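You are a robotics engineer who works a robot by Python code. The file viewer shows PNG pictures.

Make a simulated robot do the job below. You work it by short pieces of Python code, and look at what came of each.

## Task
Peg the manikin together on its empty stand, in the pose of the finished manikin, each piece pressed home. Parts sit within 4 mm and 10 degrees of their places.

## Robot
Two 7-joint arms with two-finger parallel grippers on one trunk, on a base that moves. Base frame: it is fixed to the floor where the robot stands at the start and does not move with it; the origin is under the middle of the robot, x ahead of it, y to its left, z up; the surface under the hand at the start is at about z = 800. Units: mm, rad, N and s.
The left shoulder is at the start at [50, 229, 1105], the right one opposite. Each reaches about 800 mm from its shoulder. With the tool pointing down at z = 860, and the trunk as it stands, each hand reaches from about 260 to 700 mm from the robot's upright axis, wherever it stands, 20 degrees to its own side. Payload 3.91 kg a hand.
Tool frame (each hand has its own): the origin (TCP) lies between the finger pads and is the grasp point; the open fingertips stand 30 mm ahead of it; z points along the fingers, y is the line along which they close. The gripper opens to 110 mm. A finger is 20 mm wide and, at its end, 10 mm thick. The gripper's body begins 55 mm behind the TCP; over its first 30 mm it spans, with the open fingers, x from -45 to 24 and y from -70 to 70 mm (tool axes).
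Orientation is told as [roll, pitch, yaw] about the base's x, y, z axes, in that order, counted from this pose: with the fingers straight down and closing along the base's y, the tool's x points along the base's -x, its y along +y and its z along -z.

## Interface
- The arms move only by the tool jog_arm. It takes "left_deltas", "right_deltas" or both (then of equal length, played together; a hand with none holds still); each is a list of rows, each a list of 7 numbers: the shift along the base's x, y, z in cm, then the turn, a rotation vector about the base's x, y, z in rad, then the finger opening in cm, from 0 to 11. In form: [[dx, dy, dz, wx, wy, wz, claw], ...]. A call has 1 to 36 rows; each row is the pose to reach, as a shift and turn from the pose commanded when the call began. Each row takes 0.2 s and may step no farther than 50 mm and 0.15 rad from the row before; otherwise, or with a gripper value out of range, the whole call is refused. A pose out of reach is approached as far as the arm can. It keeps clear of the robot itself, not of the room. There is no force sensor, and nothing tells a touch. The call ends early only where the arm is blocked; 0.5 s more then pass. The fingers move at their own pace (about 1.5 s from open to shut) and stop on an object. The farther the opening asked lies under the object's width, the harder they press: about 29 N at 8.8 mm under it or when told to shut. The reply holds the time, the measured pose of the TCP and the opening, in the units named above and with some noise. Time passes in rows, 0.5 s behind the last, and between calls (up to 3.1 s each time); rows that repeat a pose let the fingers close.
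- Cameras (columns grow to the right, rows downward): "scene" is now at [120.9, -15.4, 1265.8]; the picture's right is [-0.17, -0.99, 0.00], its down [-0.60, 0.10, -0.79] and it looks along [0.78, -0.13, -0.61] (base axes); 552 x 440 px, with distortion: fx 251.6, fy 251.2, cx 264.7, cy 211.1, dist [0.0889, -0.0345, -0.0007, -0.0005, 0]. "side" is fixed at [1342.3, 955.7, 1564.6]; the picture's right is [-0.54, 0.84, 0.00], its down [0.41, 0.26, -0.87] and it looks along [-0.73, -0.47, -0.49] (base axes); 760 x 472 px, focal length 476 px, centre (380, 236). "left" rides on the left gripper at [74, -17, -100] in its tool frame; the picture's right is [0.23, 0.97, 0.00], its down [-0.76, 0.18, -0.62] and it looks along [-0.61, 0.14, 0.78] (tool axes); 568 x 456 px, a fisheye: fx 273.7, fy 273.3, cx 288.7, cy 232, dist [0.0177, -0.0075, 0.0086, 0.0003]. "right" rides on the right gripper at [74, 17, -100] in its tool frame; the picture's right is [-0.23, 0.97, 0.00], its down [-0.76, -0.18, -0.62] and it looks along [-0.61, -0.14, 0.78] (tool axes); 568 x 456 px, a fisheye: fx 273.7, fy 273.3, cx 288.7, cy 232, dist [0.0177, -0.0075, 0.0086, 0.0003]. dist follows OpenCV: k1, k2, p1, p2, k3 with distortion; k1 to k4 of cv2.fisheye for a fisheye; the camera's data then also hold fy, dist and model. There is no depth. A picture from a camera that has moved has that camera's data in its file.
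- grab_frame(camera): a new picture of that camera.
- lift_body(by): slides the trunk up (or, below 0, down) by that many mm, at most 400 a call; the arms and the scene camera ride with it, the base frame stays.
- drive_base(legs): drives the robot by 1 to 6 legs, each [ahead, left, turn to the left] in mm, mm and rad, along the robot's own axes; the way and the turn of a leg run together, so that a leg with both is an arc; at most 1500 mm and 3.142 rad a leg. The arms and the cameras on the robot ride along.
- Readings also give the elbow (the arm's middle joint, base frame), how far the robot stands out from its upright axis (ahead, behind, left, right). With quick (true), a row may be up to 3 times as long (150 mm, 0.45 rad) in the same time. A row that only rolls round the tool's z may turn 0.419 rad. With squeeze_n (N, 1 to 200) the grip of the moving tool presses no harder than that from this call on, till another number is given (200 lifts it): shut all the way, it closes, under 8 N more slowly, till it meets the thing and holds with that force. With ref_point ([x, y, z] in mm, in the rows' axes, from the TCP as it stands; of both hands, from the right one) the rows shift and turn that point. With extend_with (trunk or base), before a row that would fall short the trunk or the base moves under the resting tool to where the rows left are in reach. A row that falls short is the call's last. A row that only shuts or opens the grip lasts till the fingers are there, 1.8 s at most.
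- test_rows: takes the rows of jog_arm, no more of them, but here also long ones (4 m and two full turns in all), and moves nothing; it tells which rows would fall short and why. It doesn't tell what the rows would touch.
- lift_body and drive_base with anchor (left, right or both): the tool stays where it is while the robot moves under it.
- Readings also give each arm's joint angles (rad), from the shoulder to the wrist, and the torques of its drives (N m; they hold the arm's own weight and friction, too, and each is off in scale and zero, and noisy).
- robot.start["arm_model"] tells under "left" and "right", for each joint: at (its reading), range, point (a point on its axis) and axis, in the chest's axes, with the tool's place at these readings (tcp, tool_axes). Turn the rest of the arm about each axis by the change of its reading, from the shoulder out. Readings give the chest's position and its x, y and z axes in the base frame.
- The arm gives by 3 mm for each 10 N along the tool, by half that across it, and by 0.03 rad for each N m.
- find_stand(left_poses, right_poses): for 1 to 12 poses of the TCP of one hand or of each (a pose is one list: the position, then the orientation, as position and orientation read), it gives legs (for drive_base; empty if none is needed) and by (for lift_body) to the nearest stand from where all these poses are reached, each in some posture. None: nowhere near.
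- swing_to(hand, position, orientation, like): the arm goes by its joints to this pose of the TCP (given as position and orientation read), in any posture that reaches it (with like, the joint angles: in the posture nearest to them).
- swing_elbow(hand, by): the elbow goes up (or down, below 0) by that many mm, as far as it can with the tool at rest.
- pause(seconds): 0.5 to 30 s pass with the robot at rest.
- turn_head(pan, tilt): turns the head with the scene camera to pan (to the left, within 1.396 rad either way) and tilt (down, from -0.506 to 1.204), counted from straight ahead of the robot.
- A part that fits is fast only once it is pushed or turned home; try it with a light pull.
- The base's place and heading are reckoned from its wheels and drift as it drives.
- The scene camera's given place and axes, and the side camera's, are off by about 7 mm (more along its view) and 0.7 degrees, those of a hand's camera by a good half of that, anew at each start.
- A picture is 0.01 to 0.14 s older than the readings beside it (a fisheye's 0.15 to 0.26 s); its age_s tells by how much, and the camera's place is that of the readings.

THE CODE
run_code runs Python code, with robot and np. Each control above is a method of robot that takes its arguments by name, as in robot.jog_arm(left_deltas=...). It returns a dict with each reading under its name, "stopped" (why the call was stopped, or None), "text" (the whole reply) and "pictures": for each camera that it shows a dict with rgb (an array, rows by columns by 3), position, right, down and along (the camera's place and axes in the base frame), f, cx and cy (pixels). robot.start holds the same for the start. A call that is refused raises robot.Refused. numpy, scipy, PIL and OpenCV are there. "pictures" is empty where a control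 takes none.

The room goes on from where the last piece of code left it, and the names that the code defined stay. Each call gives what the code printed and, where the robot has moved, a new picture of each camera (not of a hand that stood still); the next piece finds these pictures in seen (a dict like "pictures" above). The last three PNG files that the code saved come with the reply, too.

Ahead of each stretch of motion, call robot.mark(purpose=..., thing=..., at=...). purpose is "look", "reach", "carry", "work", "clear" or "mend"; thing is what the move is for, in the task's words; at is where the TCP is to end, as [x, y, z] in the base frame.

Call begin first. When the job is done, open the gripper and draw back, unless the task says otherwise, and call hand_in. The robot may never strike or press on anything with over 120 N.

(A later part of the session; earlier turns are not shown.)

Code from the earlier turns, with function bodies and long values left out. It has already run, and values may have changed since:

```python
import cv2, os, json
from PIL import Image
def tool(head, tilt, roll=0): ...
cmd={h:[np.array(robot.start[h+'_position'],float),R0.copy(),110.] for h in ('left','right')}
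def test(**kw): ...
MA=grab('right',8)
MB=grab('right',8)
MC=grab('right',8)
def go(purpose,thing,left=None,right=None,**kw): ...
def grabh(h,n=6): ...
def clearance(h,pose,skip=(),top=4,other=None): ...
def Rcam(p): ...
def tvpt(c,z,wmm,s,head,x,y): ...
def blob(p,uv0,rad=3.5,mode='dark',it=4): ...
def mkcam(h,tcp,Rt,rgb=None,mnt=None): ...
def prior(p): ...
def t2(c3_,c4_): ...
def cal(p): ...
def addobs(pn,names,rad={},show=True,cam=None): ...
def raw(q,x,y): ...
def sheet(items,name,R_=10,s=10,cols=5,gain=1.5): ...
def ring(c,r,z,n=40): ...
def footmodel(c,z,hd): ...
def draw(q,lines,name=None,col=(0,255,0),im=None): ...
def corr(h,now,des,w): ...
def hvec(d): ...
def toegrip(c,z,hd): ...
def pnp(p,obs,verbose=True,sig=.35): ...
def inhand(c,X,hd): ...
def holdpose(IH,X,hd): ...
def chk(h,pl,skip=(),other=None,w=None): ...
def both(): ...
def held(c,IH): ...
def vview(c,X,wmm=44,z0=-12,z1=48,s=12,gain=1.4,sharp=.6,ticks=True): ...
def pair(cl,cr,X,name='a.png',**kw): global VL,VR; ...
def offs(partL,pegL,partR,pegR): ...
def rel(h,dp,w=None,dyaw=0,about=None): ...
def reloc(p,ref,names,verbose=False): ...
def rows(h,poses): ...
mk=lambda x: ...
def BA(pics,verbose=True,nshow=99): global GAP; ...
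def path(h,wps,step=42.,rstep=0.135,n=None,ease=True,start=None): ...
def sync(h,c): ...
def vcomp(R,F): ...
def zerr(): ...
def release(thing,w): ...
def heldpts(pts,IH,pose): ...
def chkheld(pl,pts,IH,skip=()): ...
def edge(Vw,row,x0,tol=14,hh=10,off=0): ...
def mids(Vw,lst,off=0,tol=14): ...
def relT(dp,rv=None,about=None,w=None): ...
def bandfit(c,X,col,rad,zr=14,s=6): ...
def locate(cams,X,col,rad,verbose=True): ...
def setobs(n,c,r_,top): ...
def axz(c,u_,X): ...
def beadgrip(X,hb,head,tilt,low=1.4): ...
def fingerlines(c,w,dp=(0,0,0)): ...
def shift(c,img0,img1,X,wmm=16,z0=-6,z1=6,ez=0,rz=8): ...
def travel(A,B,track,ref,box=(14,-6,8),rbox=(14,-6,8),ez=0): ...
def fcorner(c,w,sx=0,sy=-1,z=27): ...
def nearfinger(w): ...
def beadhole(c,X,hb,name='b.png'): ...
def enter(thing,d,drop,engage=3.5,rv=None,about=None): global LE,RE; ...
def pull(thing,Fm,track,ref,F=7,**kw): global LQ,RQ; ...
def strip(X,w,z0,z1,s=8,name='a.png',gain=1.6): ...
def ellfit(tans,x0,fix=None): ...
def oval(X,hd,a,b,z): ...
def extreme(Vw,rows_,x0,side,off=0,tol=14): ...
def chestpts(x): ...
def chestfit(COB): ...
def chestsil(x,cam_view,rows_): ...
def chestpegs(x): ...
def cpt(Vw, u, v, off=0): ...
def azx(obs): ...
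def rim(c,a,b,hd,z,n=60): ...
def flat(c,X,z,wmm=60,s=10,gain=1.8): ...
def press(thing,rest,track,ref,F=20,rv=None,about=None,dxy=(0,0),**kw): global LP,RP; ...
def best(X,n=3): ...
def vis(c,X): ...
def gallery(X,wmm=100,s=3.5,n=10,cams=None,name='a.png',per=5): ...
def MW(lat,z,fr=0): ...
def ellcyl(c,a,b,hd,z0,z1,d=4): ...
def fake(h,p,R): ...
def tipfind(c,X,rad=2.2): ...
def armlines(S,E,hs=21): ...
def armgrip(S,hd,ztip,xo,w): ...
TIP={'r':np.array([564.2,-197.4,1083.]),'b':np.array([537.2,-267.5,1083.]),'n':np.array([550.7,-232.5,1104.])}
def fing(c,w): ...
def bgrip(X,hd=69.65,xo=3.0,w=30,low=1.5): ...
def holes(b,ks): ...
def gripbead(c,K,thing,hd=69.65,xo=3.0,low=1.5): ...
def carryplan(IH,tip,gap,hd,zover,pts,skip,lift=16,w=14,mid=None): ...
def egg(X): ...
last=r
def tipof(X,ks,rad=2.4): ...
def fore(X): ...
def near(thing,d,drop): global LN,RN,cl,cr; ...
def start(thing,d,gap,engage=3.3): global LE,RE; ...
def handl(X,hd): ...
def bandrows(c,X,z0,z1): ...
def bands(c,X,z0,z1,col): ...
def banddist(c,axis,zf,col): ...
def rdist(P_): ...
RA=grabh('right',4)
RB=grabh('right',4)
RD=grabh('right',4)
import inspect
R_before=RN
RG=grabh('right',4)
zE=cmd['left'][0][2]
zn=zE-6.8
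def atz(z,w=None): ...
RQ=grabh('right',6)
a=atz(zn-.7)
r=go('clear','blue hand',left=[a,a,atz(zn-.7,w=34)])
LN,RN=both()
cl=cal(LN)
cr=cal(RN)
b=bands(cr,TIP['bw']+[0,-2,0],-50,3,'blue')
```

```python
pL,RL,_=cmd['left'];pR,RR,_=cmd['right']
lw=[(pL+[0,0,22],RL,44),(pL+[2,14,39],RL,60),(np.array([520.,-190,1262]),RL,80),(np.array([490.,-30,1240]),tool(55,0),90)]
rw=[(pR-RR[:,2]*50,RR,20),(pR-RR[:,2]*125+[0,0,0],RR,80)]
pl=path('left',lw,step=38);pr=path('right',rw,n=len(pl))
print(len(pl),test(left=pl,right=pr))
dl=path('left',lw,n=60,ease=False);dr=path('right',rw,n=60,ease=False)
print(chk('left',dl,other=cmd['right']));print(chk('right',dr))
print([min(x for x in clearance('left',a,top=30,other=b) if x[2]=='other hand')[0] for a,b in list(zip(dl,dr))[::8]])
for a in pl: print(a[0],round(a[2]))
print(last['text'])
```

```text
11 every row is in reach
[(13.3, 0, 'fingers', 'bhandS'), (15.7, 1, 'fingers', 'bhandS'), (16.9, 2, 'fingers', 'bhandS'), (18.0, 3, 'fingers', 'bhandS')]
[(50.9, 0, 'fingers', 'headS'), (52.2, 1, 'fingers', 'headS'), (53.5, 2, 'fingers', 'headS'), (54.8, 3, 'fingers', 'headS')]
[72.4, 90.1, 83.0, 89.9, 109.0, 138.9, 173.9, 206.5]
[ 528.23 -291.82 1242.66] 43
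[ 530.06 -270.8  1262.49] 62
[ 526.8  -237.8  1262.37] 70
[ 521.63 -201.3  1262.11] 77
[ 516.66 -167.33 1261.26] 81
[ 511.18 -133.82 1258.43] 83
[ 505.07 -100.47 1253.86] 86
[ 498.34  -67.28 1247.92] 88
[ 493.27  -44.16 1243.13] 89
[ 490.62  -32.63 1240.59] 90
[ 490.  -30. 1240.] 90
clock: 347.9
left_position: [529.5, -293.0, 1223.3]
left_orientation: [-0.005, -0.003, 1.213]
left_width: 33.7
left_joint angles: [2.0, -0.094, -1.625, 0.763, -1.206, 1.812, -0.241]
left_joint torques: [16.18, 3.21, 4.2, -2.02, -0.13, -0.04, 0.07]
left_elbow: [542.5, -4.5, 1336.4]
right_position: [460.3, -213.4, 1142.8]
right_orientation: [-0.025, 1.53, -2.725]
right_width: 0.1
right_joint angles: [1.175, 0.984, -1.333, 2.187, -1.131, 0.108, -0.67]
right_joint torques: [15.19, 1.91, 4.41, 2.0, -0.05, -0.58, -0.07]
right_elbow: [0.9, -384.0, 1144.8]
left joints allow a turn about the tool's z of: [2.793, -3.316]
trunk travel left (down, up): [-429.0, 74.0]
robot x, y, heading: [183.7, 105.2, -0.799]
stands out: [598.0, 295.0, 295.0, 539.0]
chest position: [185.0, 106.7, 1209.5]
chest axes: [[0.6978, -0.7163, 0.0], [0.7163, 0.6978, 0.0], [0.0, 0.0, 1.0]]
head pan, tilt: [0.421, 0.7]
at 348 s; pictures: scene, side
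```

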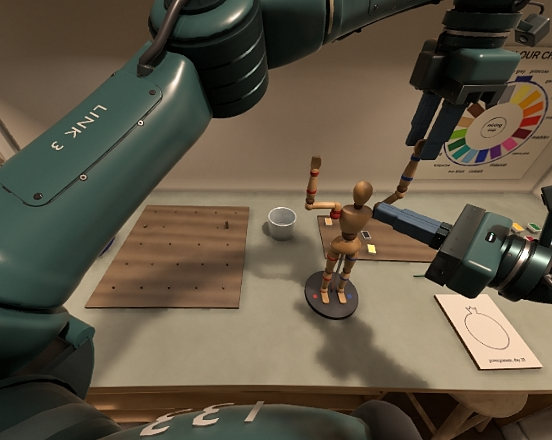

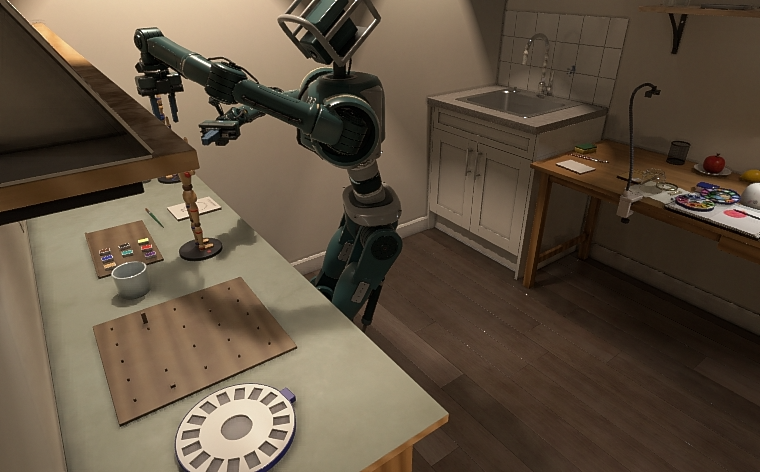

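```python
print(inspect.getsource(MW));print(MW(0,1000,0))
RN=grabh('right',10);cr=cal(RN)
ims=[vview(cr,X,50,-34,46,s=8,gain=1.5,ticks=False)['clean'] for X in (TIP['rw']+[0,0,-20],TIP['r'],TIP['n']+[0,0,-4],TIP['b'],TIP['bw']+[0,0,-34])]
Image.fromarray(np.hstack(ims)).save('a.png')
print(banddist(cr,TIP['re'][:2],1124,'red'))
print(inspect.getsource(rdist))
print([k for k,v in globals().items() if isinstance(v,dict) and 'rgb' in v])
```

```text
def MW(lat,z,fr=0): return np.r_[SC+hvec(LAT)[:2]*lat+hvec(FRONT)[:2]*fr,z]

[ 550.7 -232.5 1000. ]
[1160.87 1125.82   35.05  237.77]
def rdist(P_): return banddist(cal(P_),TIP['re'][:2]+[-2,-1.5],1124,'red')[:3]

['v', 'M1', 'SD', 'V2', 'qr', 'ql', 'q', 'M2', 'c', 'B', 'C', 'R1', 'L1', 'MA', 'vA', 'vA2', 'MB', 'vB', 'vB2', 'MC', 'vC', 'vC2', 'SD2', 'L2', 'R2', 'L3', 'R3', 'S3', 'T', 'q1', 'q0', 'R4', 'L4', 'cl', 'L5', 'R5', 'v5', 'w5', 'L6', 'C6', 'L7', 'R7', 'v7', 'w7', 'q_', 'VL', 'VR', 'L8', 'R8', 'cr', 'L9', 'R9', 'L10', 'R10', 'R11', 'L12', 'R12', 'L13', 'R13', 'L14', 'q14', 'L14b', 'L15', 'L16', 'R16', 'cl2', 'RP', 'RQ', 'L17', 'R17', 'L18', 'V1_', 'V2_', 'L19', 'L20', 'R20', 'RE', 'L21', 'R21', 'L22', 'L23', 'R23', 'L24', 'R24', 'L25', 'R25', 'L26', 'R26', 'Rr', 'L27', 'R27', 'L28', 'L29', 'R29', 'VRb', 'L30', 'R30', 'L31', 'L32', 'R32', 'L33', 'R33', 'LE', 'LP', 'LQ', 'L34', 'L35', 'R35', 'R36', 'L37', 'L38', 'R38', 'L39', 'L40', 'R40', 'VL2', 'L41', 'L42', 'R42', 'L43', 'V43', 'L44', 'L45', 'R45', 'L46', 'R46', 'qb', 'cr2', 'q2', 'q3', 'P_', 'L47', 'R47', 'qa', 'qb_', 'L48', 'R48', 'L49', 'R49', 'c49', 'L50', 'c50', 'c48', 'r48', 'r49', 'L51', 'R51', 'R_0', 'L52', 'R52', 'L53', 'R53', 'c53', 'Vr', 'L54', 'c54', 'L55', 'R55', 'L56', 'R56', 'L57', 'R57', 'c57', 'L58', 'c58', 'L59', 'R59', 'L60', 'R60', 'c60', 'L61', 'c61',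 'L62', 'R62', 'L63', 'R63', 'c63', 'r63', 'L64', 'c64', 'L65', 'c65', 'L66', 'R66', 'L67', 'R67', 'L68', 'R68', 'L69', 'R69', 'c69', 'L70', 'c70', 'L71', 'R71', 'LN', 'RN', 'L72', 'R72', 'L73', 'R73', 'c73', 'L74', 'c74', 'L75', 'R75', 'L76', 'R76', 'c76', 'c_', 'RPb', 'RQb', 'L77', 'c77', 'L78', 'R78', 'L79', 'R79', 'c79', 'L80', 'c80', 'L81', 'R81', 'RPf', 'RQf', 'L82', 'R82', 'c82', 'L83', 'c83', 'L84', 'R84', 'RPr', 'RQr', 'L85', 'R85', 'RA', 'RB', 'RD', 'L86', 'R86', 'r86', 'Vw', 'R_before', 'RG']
at 348 s; pictures: a.png
```

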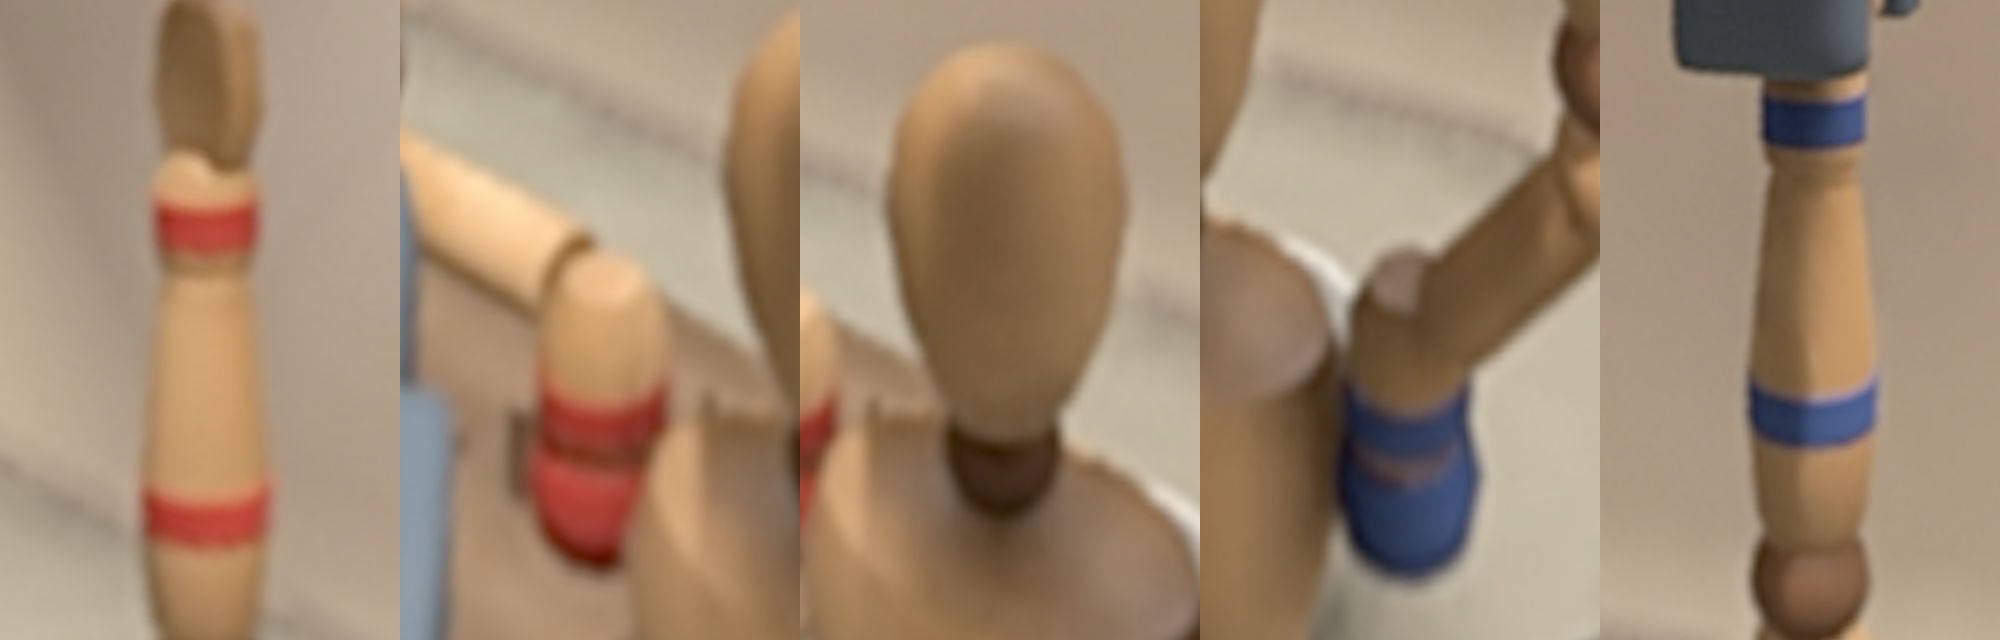

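```python
print(rdist(RN),[rdist(x)[2].round(2) for x in (RA,RB,RD,R_before,RG)])
sd=robot.grab_frame(camera='side')['pictures']['side']
def ray(px,py):
    v=np.array(sd['along'])+np.array(sd['right'])*(px-sd['cx'])/sd['f']+np.array(sd['down'])*(py-sd['cy'])/sd['f'];p=np.array(sd['position']);return p+v*(805-p[2])/v[2]
print('finished stand',ray(170,178),'new stand',ray(201,248),'counter front edge',ray(198,174),ray(447,414))
print(np.hypot(*(ray(170,178)[:2]-[0.9,-384])))
```

```text
[1161.52 1126.84   34.67] [np.float64(36.13), np.float64(37.48), np.float64(34.94), np.float64(34.73), np.float64(34.72)]
finished stand [ 259.73 -780.68  805.  ] new stand [ 569.03 -205.64  805.  ] counter front edge [ 167.27 -718.95  805.  ] [730.93 718.67 805.  ]
473.64780506039284
at 348 s; pictures: none, as the robot has not moved
```

```python
pl.insert(1,(pL+[0,1,33],RL,54));pr=path('right',rw,n=len(pl))
r=go('clear','manikin',left=pl,right=pr)
RN=grabh('right',10);cr=cal(RN)
print(banddist(cr,TIP['be'][:2]+[-2,-2],1149,'blue'),rdist(RN))
s=robot.grab_frame(camera='scene')['pictures']['scene']['rgb']
Image.fromarray(s[130:340,250:460]).resize((945,945),Image.LANCZOS).save('a.png')
Image.fromarray(RN['rgb']).resize((1136,912),Image.LANCZOS).save('b.png')
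```

```text
left at [ 490.9  -31.5 1240.9] err [ 0.9 -1.5  0.9] rot [-0.16, -0.23, -0.28] w 89.6 chest z 1209.4 t 350.9
right at [ 346.2 -266.7 1146.4] err [ 0.48 -0.85 -0.12] rot [-0.14, 0.37, -0.21] w 79.3 chest z 1209.4 t 350.9
[1184.28 1149.76   34.52  264.29] [1160.36 1125.76   34.6 ]
at 351 s; pictures: scene, right, left, side, a.png, b.png
```

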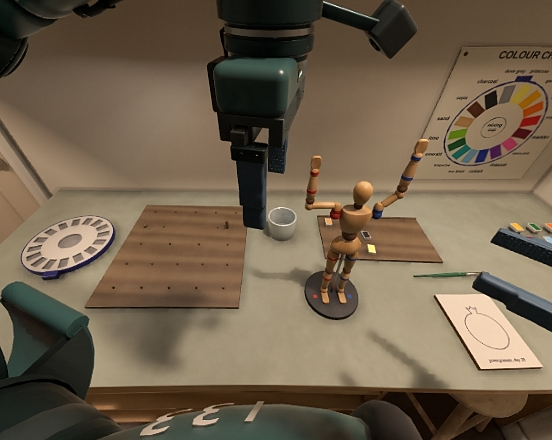

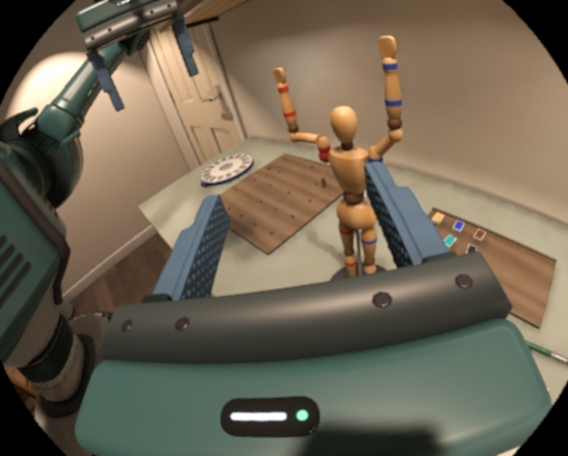

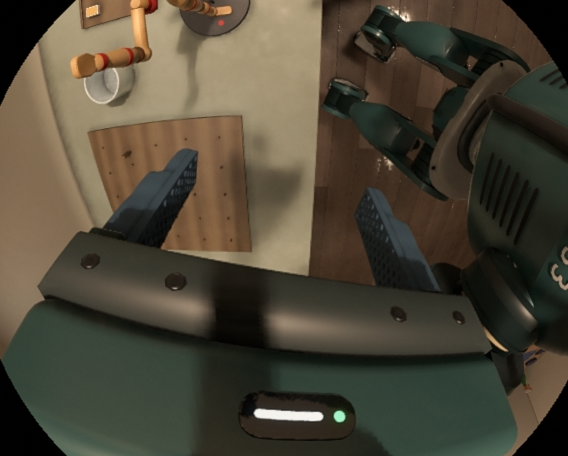

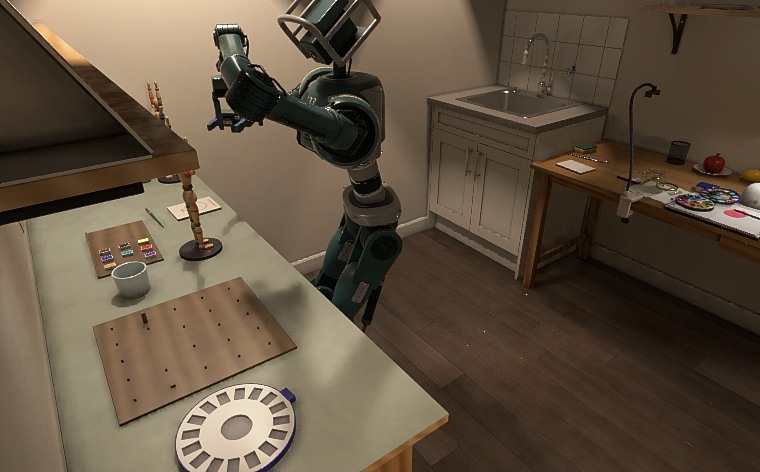

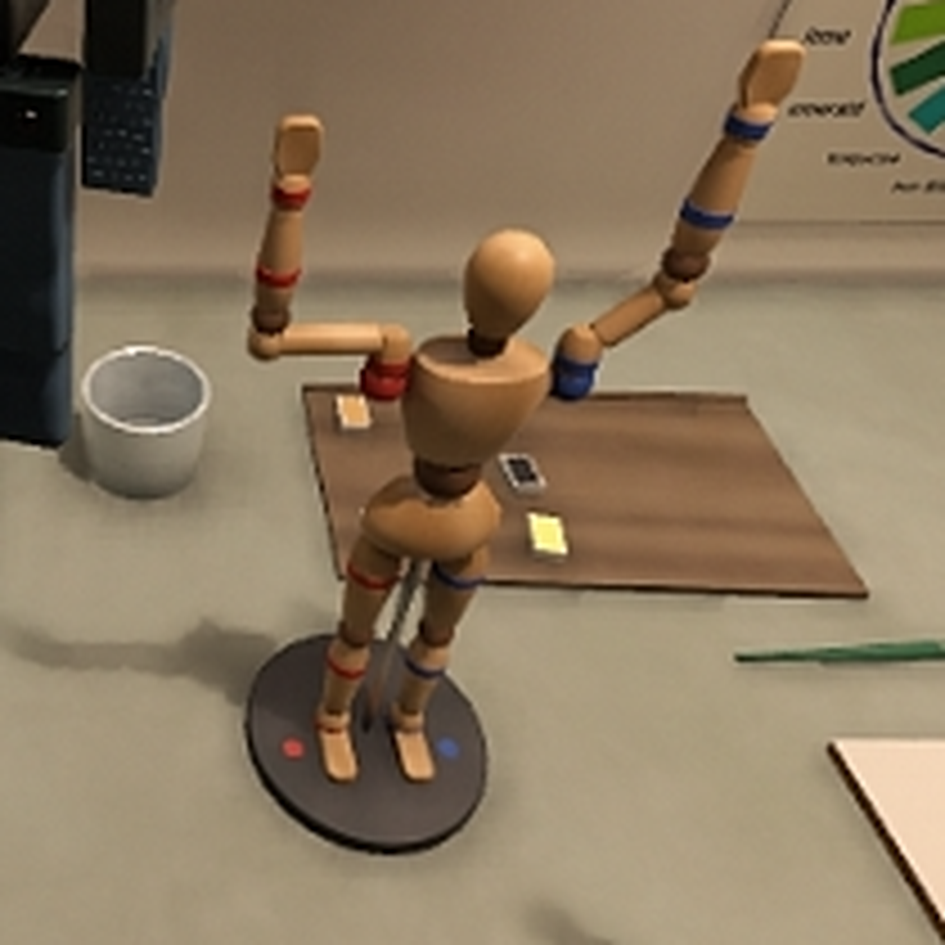

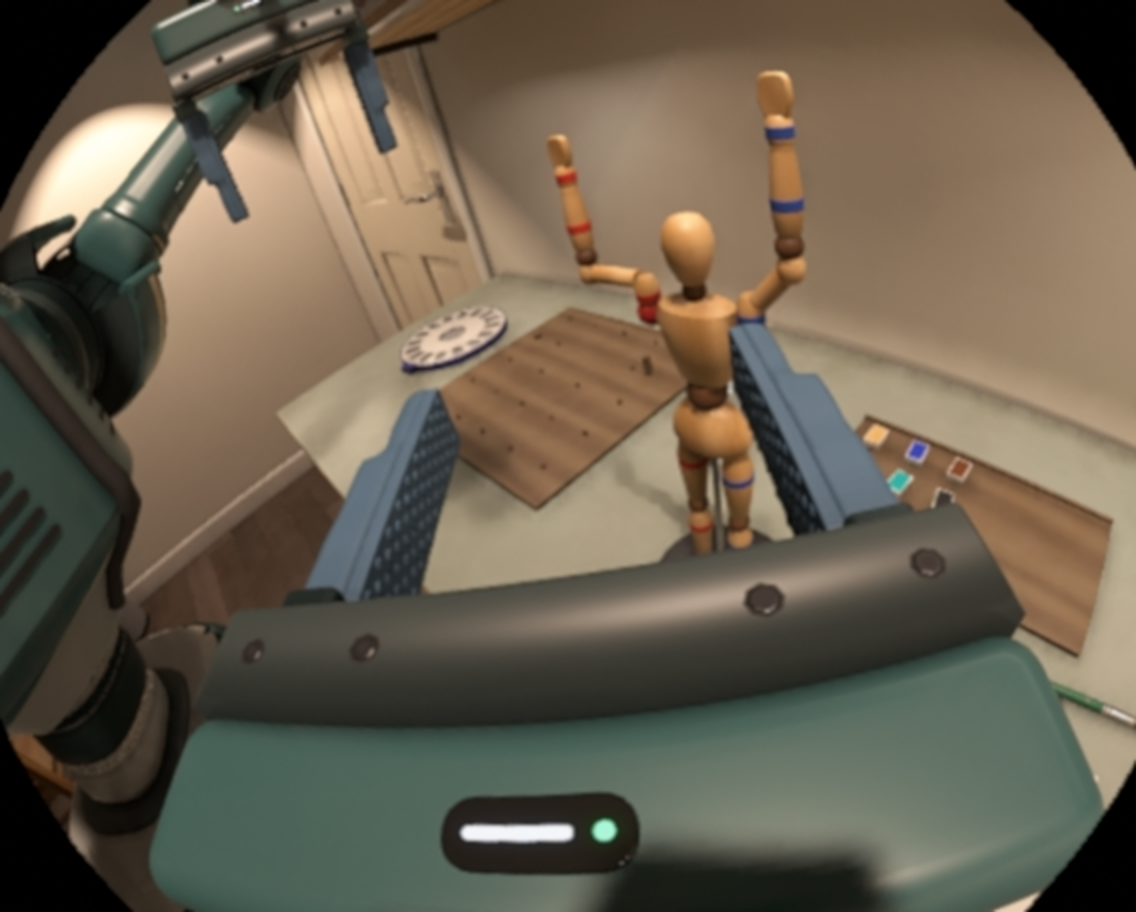

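```python
s0=robot.start['pictures']['side']['rgb'];s1=robot.grab_frame(camera='side')['pictures']['side']['rgb']
Image.fromarray(np.hstack([s0[60:472,0:460],s1[60:472,0:460]])).resize((1840,824),Image.LANCZOS).save('a.png')
ims=[]
for P in (MA,MB,MC):
    print(P['rgb'].shape,P.get('hand'),P['position'])
    ims.append(cv2.resize(P['rgb'],(568,456)))
Image.fromarray(np.vstack([np.hstack(ims[:2]),np.hstack([ims[2],RN['rgb']])])).resize((1590,1277),Image.LANCZOS).save('b.png')
```

```text
(456, 568, 3) None [ 130.2 -619.4 1340.6]
(456, 568, 3) None [ 400.2 -651.8 1280.5]
(456, 568, 3) None [ 378.1 -666.4 1001.6]
at 351 s; pictures: a.png, b.png
```

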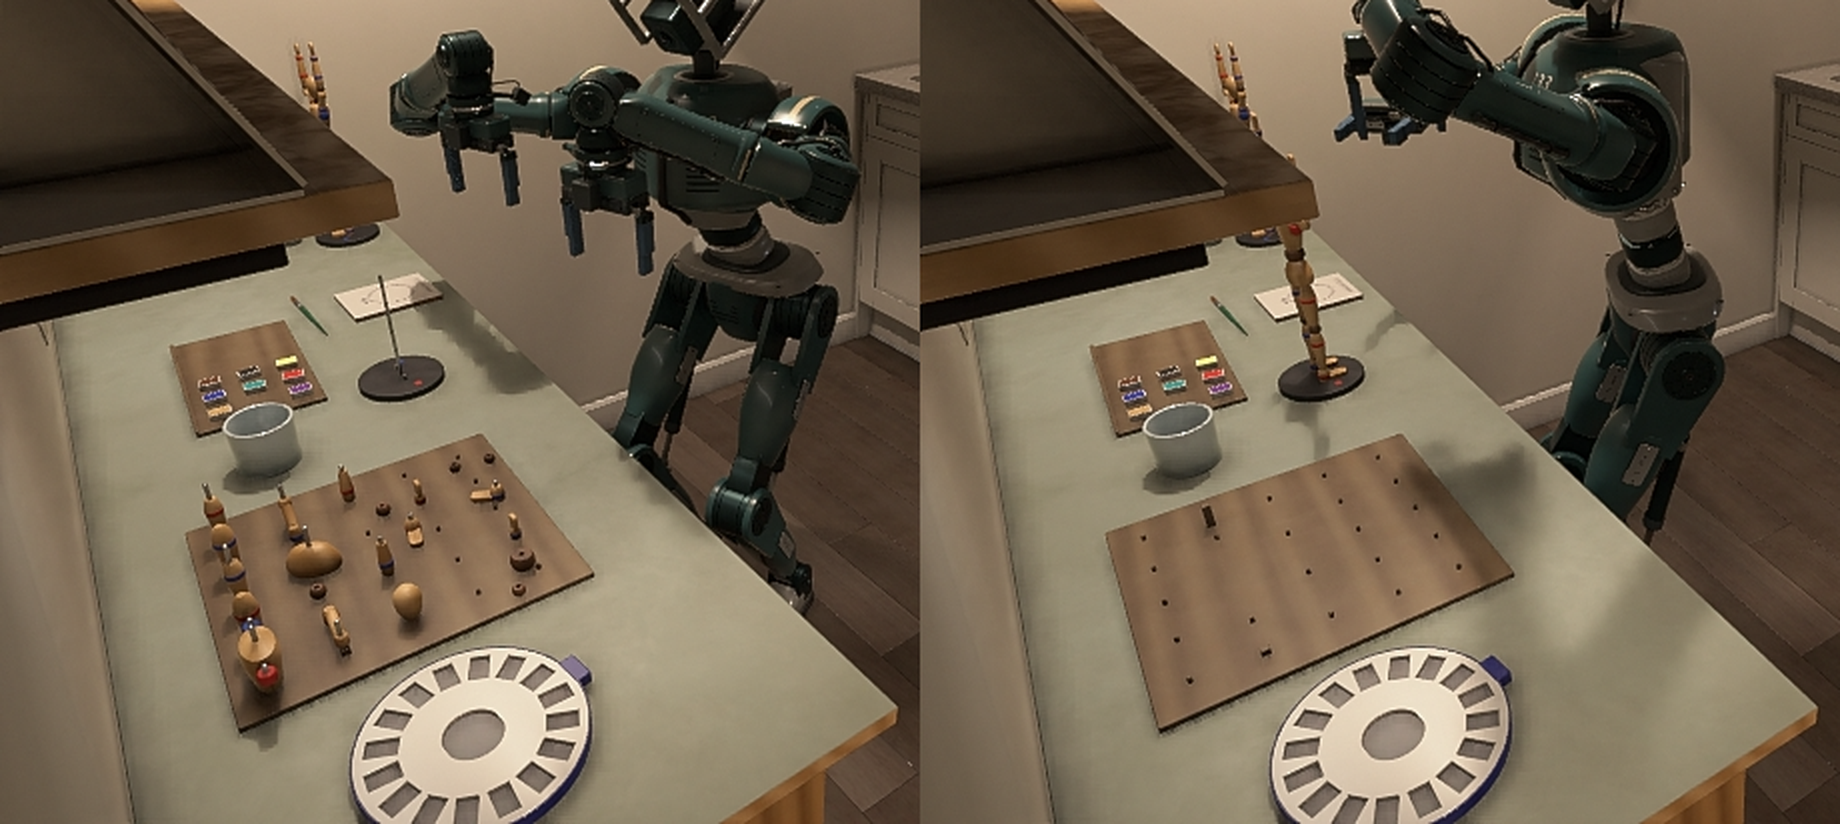

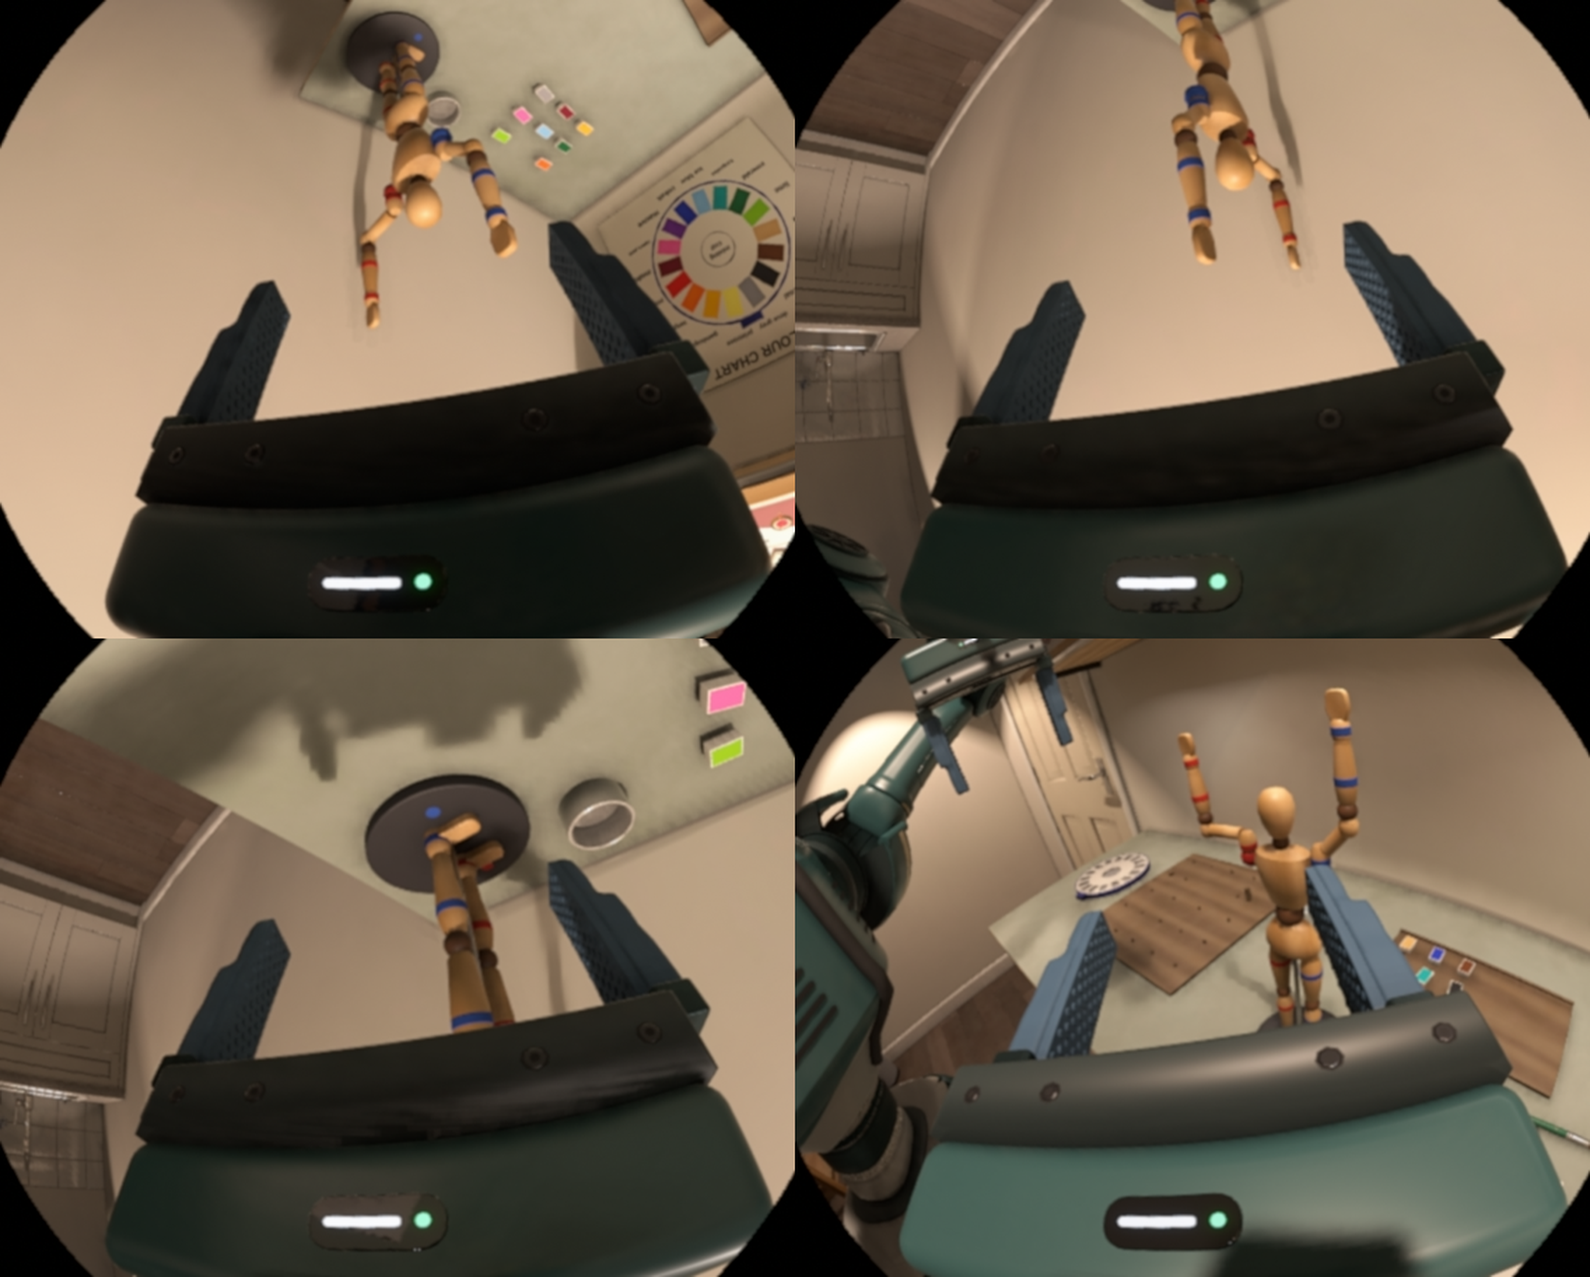

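Request:
hand_in()

```text
Handed in.
```

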